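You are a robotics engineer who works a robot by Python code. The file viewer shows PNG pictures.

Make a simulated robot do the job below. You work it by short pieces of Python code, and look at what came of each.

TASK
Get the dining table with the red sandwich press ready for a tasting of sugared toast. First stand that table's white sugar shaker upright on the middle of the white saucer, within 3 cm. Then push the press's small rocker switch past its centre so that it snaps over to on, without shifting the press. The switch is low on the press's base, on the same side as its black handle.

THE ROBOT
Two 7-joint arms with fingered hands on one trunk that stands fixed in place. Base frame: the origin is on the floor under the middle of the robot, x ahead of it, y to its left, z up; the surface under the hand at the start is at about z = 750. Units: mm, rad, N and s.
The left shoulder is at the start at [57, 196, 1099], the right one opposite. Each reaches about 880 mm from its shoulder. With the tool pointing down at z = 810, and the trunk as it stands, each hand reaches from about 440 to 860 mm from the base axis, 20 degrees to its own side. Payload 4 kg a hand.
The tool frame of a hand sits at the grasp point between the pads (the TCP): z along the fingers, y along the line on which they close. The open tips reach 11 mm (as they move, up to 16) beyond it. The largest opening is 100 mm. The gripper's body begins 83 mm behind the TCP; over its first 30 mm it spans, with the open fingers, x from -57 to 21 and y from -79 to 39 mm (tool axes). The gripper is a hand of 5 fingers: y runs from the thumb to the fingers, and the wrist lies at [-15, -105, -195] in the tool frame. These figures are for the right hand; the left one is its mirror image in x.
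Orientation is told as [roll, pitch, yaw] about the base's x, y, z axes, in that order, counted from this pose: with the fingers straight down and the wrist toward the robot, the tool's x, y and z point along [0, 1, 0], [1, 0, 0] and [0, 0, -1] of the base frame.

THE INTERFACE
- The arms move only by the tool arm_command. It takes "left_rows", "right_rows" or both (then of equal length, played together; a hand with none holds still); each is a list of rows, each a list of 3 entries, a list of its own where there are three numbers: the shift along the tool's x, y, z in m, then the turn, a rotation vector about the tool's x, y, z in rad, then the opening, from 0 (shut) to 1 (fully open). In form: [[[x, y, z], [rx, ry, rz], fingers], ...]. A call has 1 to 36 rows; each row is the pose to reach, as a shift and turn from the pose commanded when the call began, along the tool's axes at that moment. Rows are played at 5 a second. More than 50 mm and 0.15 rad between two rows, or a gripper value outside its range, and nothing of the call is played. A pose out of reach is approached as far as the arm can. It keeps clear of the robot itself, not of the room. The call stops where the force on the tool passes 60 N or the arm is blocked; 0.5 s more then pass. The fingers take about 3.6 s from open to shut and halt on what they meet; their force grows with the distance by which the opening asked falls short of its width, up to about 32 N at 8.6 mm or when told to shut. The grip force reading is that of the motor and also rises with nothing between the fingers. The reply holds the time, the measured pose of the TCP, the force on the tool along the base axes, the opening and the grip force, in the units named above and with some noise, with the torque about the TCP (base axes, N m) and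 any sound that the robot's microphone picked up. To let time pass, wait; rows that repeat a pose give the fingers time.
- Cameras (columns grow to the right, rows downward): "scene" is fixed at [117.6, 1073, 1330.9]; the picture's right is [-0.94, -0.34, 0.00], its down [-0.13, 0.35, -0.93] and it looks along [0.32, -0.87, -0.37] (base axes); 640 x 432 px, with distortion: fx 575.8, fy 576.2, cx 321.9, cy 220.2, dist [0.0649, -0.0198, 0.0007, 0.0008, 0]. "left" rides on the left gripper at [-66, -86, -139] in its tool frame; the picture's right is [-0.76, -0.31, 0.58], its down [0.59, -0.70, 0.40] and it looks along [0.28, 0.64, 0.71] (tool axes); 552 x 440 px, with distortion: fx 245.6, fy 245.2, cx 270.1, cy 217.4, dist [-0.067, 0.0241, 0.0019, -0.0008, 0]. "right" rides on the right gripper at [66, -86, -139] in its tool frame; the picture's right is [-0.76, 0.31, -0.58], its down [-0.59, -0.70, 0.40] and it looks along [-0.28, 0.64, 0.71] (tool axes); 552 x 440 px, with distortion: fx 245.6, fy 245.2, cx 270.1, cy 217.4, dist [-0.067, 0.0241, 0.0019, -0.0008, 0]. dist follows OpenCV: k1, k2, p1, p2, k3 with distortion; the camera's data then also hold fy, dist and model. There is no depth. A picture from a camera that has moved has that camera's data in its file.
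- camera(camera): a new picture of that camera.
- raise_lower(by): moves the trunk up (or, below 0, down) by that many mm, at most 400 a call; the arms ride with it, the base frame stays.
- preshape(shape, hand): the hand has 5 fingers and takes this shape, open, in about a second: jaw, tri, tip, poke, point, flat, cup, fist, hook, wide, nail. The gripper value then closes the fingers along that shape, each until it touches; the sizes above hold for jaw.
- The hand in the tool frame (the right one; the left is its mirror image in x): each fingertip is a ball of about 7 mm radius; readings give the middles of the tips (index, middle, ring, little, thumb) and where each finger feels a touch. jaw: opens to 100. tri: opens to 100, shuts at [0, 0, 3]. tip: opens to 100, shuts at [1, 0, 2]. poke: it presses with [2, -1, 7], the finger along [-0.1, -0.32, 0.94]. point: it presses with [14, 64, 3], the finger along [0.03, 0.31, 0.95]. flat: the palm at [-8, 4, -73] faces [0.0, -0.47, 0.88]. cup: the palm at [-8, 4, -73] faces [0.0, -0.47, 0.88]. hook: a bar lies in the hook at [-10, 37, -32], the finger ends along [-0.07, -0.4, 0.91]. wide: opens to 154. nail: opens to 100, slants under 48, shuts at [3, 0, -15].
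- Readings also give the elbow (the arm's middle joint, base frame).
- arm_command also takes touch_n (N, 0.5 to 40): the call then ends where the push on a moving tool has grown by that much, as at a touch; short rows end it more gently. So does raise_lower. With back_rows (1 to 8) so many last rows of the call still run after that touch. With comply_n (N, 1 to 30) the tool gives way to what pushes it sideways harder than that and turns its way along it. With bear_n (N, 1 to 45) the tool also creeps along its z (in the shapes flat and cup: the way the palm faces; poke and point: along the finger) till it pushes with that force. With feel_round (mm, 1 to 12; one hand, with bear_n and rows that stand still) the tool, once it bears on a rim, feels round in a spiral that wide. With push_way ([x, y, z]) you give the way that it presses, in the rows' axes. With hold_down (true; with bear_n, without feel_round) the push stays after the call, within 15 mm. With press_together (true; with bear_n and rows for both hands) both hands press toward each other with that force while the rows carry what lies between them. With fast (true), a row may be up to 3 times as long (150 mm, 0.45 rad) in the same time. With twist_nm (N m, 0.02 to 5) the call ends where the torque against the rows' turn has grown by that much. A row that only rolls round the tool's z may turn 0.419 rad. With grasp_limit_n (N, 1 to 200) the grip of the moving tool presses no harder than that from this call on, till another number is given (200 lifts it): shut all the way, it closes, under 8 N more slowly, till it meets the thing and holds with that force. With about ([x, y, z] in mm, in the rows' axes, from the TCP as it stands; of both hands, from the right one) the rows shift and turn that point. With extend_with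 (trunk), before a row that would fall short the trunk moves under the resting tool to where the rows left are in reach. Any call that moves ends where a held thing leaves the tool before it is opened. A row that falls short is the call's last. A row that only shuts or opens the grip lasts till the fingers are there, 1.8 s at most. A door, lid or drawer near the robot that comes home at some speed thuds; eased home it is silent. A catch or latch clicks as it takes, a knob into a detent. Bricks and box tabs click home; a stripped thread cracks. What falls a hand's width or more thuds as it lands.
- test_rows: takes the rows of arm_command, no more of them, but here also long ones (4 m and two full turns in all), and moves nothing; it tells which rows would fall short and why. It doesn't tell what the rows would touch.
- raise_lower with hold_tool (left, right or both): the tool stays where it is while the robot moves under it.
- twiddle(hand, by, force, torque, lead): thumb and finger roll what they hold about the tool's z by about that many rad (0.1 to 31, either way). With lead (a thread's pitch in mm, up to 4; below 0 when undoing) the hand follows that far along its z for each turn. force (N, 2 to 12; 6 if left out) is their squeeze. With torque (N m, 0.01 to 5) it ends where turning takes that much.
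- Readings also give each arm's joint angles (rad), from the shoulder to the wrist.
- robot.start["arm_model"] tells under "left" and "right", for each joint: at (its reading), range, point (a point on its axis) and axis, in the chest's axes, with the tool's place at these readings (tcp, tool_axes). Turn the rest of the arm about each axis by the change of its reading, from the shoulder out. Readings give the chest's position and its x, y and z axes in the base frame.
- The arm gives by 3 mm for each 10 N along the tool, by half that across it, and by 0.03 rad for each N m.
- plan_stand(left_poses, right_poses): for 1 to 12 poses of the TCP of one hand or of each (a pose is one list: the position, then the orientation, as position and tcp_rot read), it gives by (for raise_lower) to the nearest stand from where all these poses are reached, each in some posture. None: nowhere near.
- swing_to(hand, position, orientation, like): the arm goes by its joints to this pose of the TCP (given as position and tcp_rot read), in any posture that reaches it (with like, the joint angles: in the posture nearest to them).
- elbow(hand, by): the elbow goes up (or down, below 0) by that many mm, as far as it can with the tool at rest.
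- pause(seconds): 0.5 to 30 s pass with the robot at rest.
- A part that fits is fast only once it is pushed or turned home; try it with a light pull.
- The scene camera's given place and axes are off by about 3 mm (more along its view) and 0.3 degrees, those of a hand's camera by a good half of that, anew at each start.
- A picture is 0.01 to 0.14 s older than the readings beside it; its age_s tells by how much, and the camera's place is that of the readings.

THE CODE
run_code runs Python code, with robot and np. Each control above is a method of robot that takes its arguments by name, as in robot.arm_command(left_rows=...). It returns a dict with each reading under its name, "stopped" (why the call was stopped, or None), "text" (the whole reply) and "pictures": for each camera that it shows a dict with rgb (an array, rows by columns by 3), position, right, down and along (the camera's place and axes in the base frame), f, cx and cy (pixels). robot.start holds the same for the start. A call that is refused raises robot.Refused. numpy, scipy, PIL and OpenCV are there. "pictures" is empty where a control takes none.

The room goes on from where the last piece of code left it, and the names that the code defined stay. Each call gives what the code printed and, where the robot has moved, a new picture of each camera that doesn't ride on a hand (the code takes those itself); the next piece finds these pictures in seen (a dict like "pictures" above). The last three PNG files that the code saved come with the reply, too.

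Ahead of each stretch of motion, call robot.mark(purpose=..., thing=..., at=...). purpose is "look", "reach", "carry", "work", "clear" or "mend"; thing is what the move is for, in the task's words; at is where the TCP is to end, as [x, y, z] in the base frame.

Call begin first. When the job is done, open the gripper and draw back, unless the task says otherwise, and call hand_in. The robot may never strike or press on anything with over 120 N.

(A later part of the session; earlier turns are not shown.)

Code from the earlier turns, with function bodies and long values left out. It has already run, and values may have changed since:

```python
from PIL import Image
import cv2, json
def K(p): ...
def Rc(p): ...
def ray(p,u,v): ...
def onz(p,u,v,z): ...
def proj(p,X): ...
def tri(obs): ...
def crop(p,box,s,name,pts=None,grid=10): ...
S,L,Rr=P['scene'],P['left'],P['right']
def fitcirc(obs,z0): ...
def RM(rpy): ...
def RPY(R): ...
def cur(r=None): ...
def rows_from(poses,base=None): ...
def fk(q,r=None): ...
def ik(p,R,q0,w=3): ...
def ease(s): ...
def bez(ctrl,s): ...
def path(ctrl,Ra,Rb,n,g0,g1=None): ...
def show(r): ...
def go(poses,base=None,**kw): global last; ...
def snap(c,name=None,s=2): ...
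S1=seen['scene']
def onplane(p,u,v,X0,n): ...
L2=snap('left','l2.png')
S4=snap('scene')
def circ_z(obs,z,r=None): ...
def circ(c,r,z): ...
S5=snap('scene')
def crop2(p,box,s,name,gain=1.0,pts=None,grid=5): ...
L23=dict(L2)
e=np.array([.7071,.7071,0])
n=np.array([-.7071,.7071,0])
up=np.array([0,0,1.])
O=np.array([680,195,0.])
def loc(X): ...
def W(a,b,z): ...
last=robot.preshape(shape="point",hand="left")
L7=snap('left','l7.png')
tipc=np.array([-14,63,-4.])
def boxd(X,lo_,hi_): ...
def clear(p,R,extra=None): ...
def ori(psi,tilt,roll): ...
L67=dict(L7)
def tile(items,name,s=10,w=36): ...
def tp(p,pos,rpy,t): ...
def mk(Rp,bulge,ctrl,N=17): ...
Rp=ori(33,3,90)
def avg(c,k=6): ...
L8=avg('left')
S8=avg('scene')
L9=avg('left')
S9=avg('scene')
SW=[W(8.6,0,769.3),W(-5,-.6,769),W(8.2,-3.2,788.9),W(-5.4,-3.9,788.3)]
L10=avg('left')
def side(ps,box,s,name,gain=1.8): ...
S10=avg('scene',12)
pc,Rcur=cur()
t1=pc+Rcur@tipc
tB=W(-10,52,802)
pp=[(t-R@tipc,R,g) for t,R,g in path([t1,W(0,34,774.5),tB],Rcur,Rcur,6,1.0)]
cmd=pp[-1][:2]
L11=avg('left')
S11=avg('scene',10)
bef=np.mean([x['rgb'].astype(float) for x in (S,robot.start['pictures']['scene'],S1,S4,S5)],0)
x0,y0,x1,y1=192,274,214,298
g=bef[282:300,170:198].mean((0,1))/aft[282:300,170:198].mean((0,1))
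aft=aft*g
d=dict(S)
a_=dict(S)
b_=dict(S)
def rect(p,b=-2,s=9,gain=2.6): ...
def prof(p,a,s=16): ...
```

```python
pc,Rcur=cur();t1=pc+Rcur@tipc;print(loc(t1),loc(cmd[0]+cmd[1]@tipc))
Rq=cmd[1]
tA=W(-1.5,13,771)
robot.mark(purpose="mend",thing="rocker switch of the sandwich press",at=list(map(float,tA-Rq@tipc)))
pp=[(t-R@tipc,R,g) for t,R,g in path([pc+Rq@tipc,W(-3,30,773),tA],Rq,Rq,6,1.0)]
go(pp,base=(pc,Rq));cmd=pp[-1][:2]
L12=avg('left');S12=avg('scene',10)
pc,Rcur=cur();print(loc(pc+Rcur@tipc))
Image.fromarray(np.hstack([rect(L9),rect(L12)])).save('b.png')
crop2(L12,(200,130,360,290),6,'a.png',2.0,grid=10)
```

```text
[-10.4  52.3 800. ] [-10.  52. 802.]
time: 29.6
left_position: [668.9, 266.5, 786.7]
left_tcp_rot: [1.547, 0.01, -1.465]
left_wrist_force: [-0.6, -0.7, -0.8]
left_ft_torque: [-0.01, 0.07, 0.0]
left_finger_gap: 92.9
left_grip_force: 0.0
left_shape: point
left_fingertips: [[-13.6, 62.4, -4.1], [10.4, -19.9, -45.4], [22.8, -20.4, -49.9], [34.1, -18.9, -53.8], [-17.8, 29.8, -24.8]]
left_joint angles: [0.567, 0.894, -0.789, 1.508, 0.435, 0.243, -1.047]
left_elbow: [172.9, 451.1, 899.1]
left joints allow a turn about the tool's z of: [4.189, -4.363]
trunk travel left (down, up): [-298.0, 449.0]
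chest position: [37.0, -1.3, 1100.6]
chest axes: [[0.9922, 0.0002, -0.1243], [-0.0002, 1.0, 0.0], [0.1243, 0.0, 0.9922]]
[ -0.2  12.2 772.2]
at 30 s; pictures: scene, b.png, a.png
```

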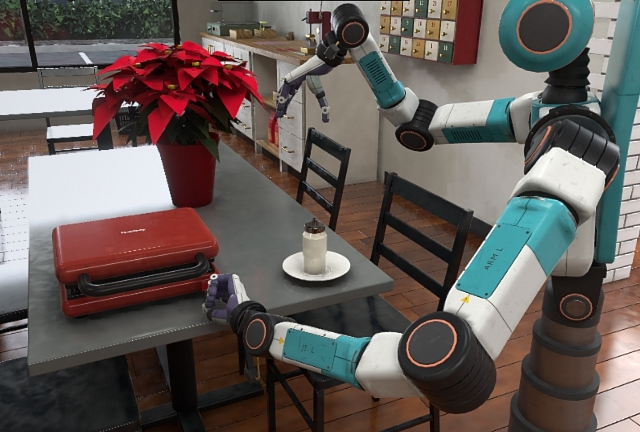

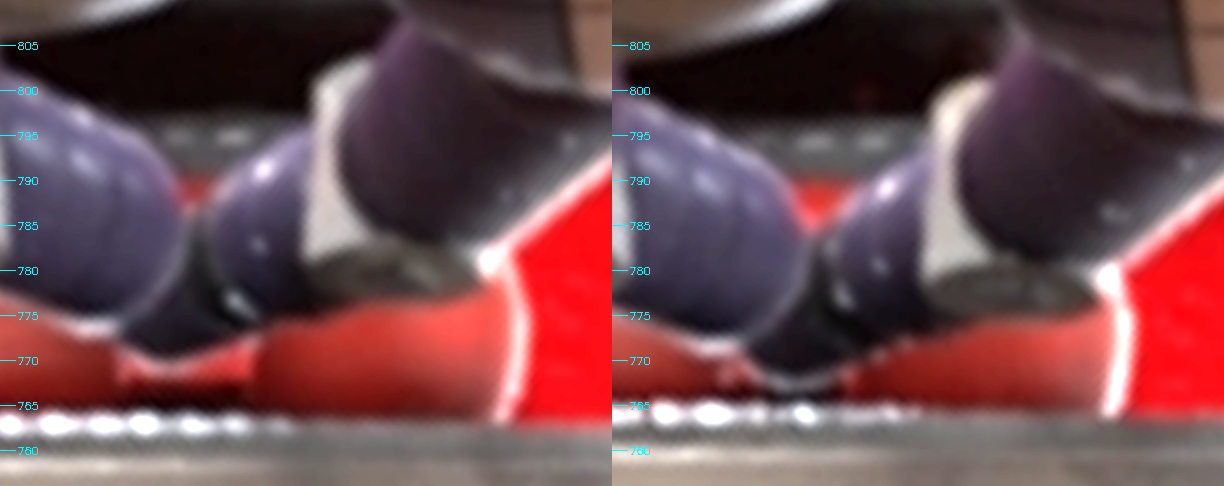

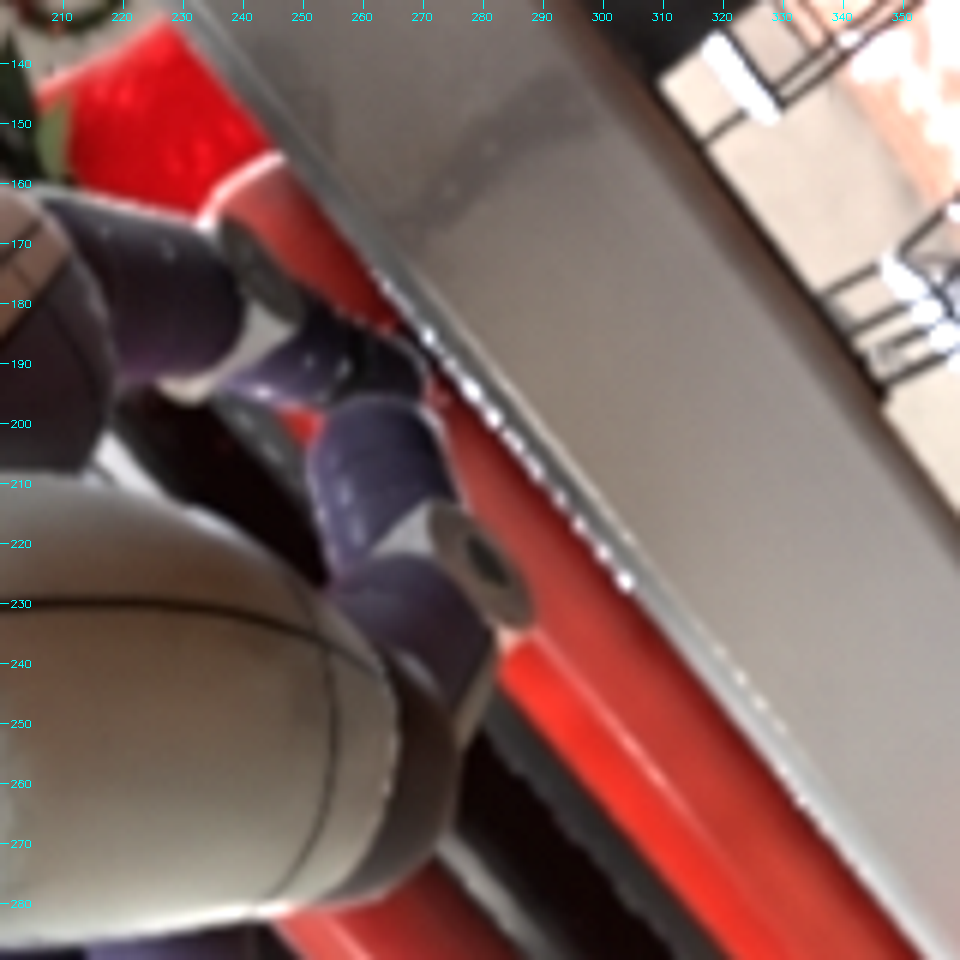

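```python
robot.mark(purpose="work",thing="rocker switch of the sandwich press",at=list(map(float,W(-1,-1,770.3)-Rq@tipc)))
bs=[10,7.5]+list(np.arange(6,-4.6,-1.05))
go([(W(-1.5,b,770.3)-Rq@tipc,Rq,1.0) for b in bs],base=cmd,touch_n=12)
print(np.round(bs,1))
L13=avg('left');S13=avg('scene',12)
pc,Rcur=cur();tw=[pc+Rcur@np.array(t) for t in last['left_fingertips']];print(loc(tw[0]),loc(pc+Rcur@tipc))
Image.fromarray(np.hstack([rect(L10),rect(L13)])).save('b.png')
side([S12,S10,S13],(192,274,214,298),20,'a.png',2.2)
print(S13['rgb'][278:295,198:207,0])
```

```text
time: 32.6
left_position: [674.4, 259.3, 784.1]
left_tcp_rot: [1.54, 0.007, -1.477]
left_wrist_force: [-4.2, 2.8, 0.7]
left_ft_torque: [0.05, 0.06, -0.25]
left_finger_gap: 0.0
left_grip_force: 0.0
left_shape: point
left_fingertips: [[-14.0, 63.2, -2.8], [10.4, -19.9, -45.4], [22.8, -20.4, -49.9], [34.1, -18.9, -53.8], [-17.8, 29.8, -24.8]]
left_touch: [[-10.8, 68.9, -0.5], -, -, -, -]
left_joint angles: [0.604, 0.883, -0.827, 1.485, 0.422, 0.246, -1.023]
left_elbow: [183.0, 447.4, 901.1]
left joints allow a turn about the tool's z of: [4.189, -4.538]
trunk travel left (down, up): [-298.0, 449.0]
chest position: [36.5, -0.9, 1100.6]
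chest axes: [[0.9923, 0.0001, -0.1239], [-0.0001, 1.0, -0.0004], [0.1239, 0.0004, 0.9923]]
heard: click
stopped in row 13 (left hand): the force on the tool changed by as much as was asked; the commanded pose now lies on the row's line, as far along as the tool got
[10.   7.5  6.   5.   3.9  2.9  1.8  0.8 -0.3 -1.3 -2.4 -3.4 -4.5]
[ -1.2   2.9 769.8] [ -2.    3.8 769.8]
[[ 73  71  73  72  74  74  72  71  68]
 [ 73  76  76  75  75  76  81  97 100]
 [ 83  83  83  89  93  95  90  75  82]
 [ 86  87  80  71  70  74  77  75 114]
 [ 67  65  64  67  71  82  84  80  84]
 [ 65  64  60  70  88  94  81  64  50]
 [ 62  62  59  59  68  72  68  60  53]
 [ 61  61  58  59  64  67  65  58  54]
 [ 59  57  54  56  63  66  64  54  65]
 [ 57  53  53  59  62  65  61  51  71]
 [ 52  48  49  58  61  62  57  63 116]
 [ 47  42  42  52  57  57  57  77  86]
 [ 39  37  40  46  51  50  54  58  57]
 [ 31  24  26  38  34  26  38  47  52]
 [ 22  20  19  21  20  18  27  36  80]
 [ 20  19  19  19  19  18  18  41 110]
 [ 20  19  20  19  20  19  17  51 106]]
at 33 s; pictures: scene, b.png, a.png
```

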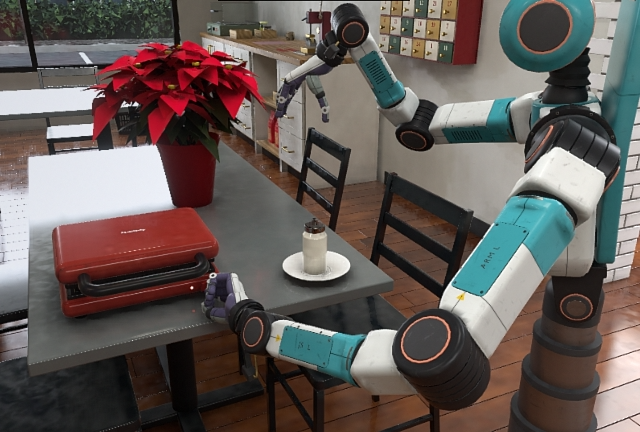

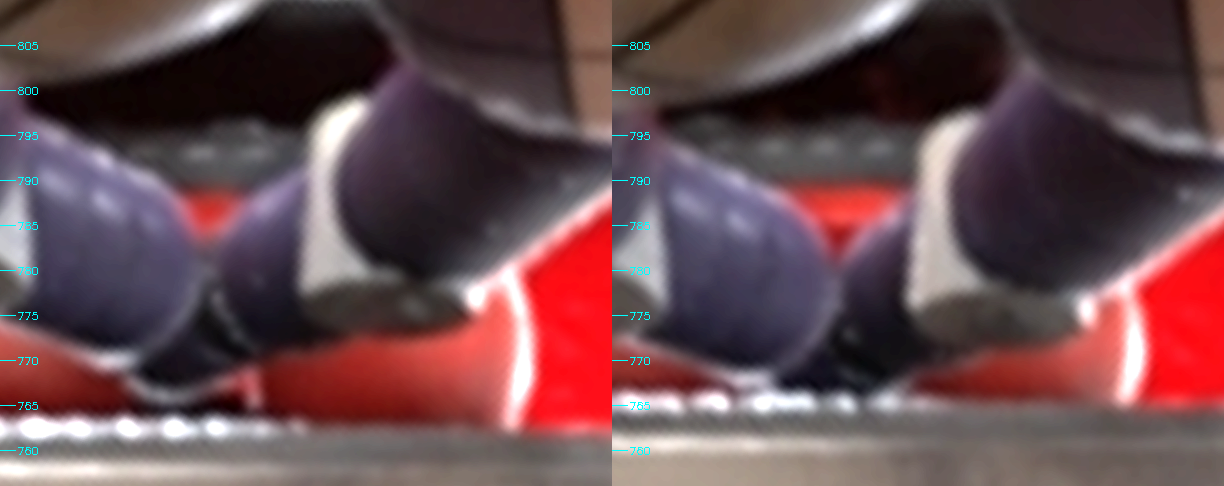

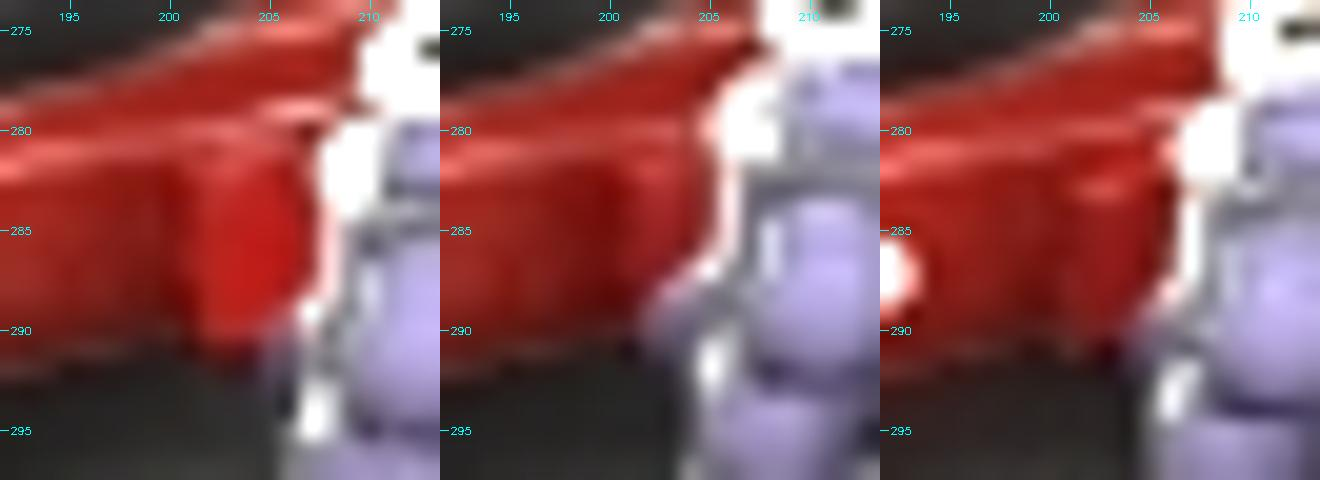

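```python
pc,Rcur=cur();t1=pc+Rq@tipc
tB=W(-25,135,850)
pp=[(t-R@tipc,R,g) for t,R,g in path([t1,W(-2,45,769),W(-12,100,795),tB],Rq,Rq,9,1.0)]
mins=[min(v[0] for v in clear(p,R).values()) for p,R,g in pp];print(mins);assert min(mins)>5
robot.mark(purpose="clear",thing="rocker switch of the sandwich press",at=list(map(float,tB-Rq@tipc)))
go(pp,base=(pc,Rq))
L14=avg('left');S14=avg('scene',10)
side([S,S14],(180,262,226,302),13,'a.png',1.7)
ims=[]
for p in (S,S14):
    crop2(p,(30,195,370,330),3,'/tmp/t.jpg',1.1,grid=20);ims.append(np.array(Image.open('/tmp/t.jpg')))
Image.fromarray(np.vstack(ims)).save('b.png')
crop2(S14,(275,210,360,290),9,'c.png',1.0,grid=10)
gr=lambda p,b:cv2.cvtColor(p['rgb'][b[1]:b[3],b[0]:b[2]],cv2.COLOR_RGB2GRAY).astype(np.float32)
for b in [(45,215,110,325),(110,215,185,310),(290,275,356,292)]:
    print(cv2.findTransformECC(gr(S,b),gr(S14,b),np.eye(2,3,dtype=np.float32),cv2.MOTION_TRANSLATION)[1][:,2])
print('spout',tri([(L7,302.5,217),(S14,314.5+.5,218.3+2.7)]))
```

```text
[6.7, 8.5, 12.9, 25.5, 41.2, 61.8, 83.1, 97.0, 106.1]
time: 35.7
left_position: [565.8, 335.0, 864.4]
left_tcp_rot: [1.547, 0.01, -1.468]
left_wrist_force: [-0.4, 0.0, -0.7]
left_ft_torque: [0.01, -0.01, -0.02]
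left_finger_gap: 93.0
left_grip_force: 0.0
left_shape: point
left_fingertips: [[-14.5, 62.4, -4.5], [10.4, -19.9, -45.4], [22.8, -20.4, -49.9], [34.1, -18.9, -53.8], [-17.8, 29.8, -24.8]]
left_joint angles: [0.017, 1.246, -0.293, 1.904, 0.632, 0.258, -1.093]
left_elbow: [71.5, 518.6, 977.1]
left joints allow a turn about the tool's z of: [3.665, -4.189]
trunk travel left (down, up): [-298.0, 449.0]
chest position: [36.7, -1.2, 1100.6]
chest axes: [[0.9923, 0.0001, -0.1241], [-0.0001, 1.0, -0.0001], [0.1241, 0.0001, 0.9923]]
[-0.009 -0.005]
[-0.008  0.019]
[0.016 0.019]
spout (array([518.126,  10.895, 877.637]), [0.2, 0.2])
at 36 s; pictures: scene, a.png, b.png, c.png
```

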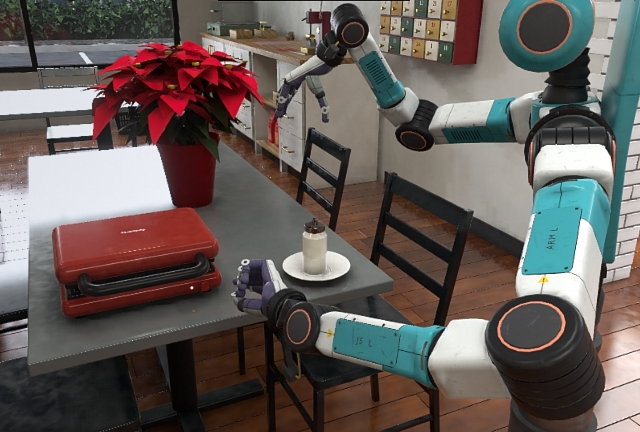

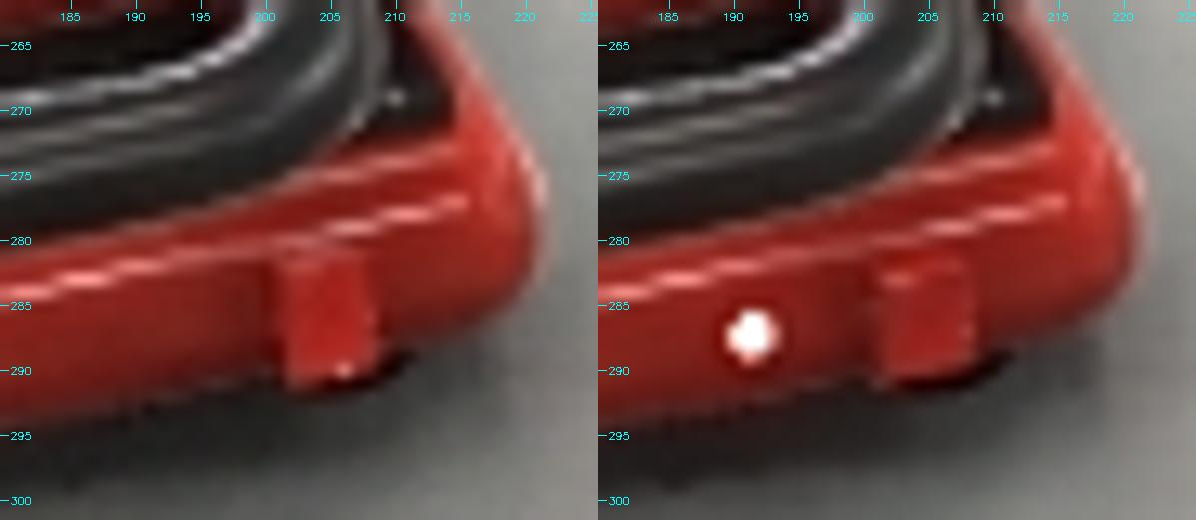

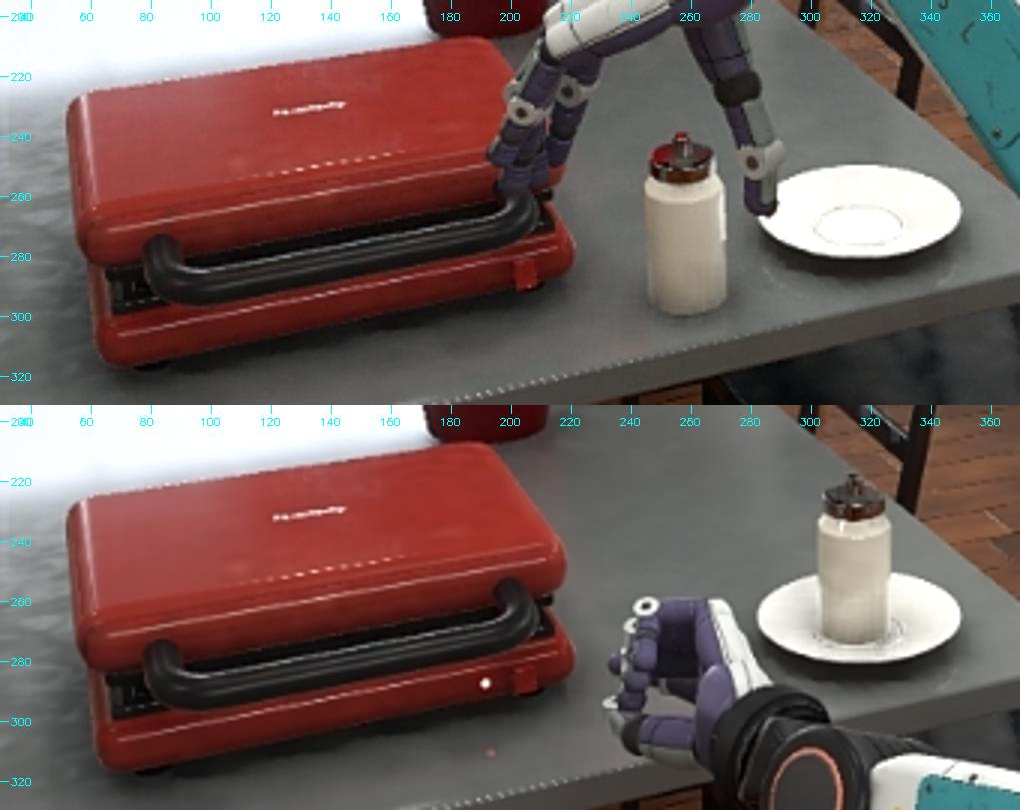

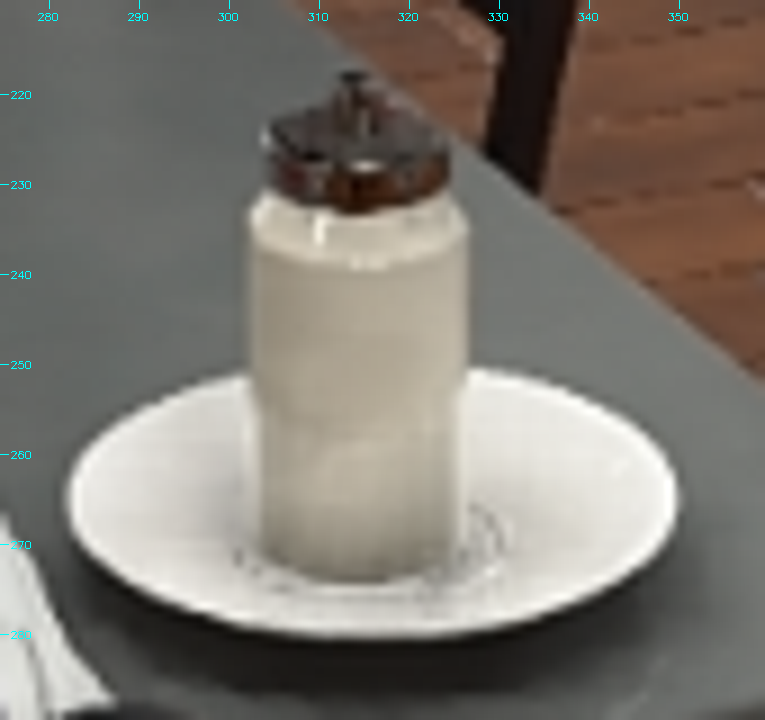

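Request:
hand_in()

```text
Handed in.
```

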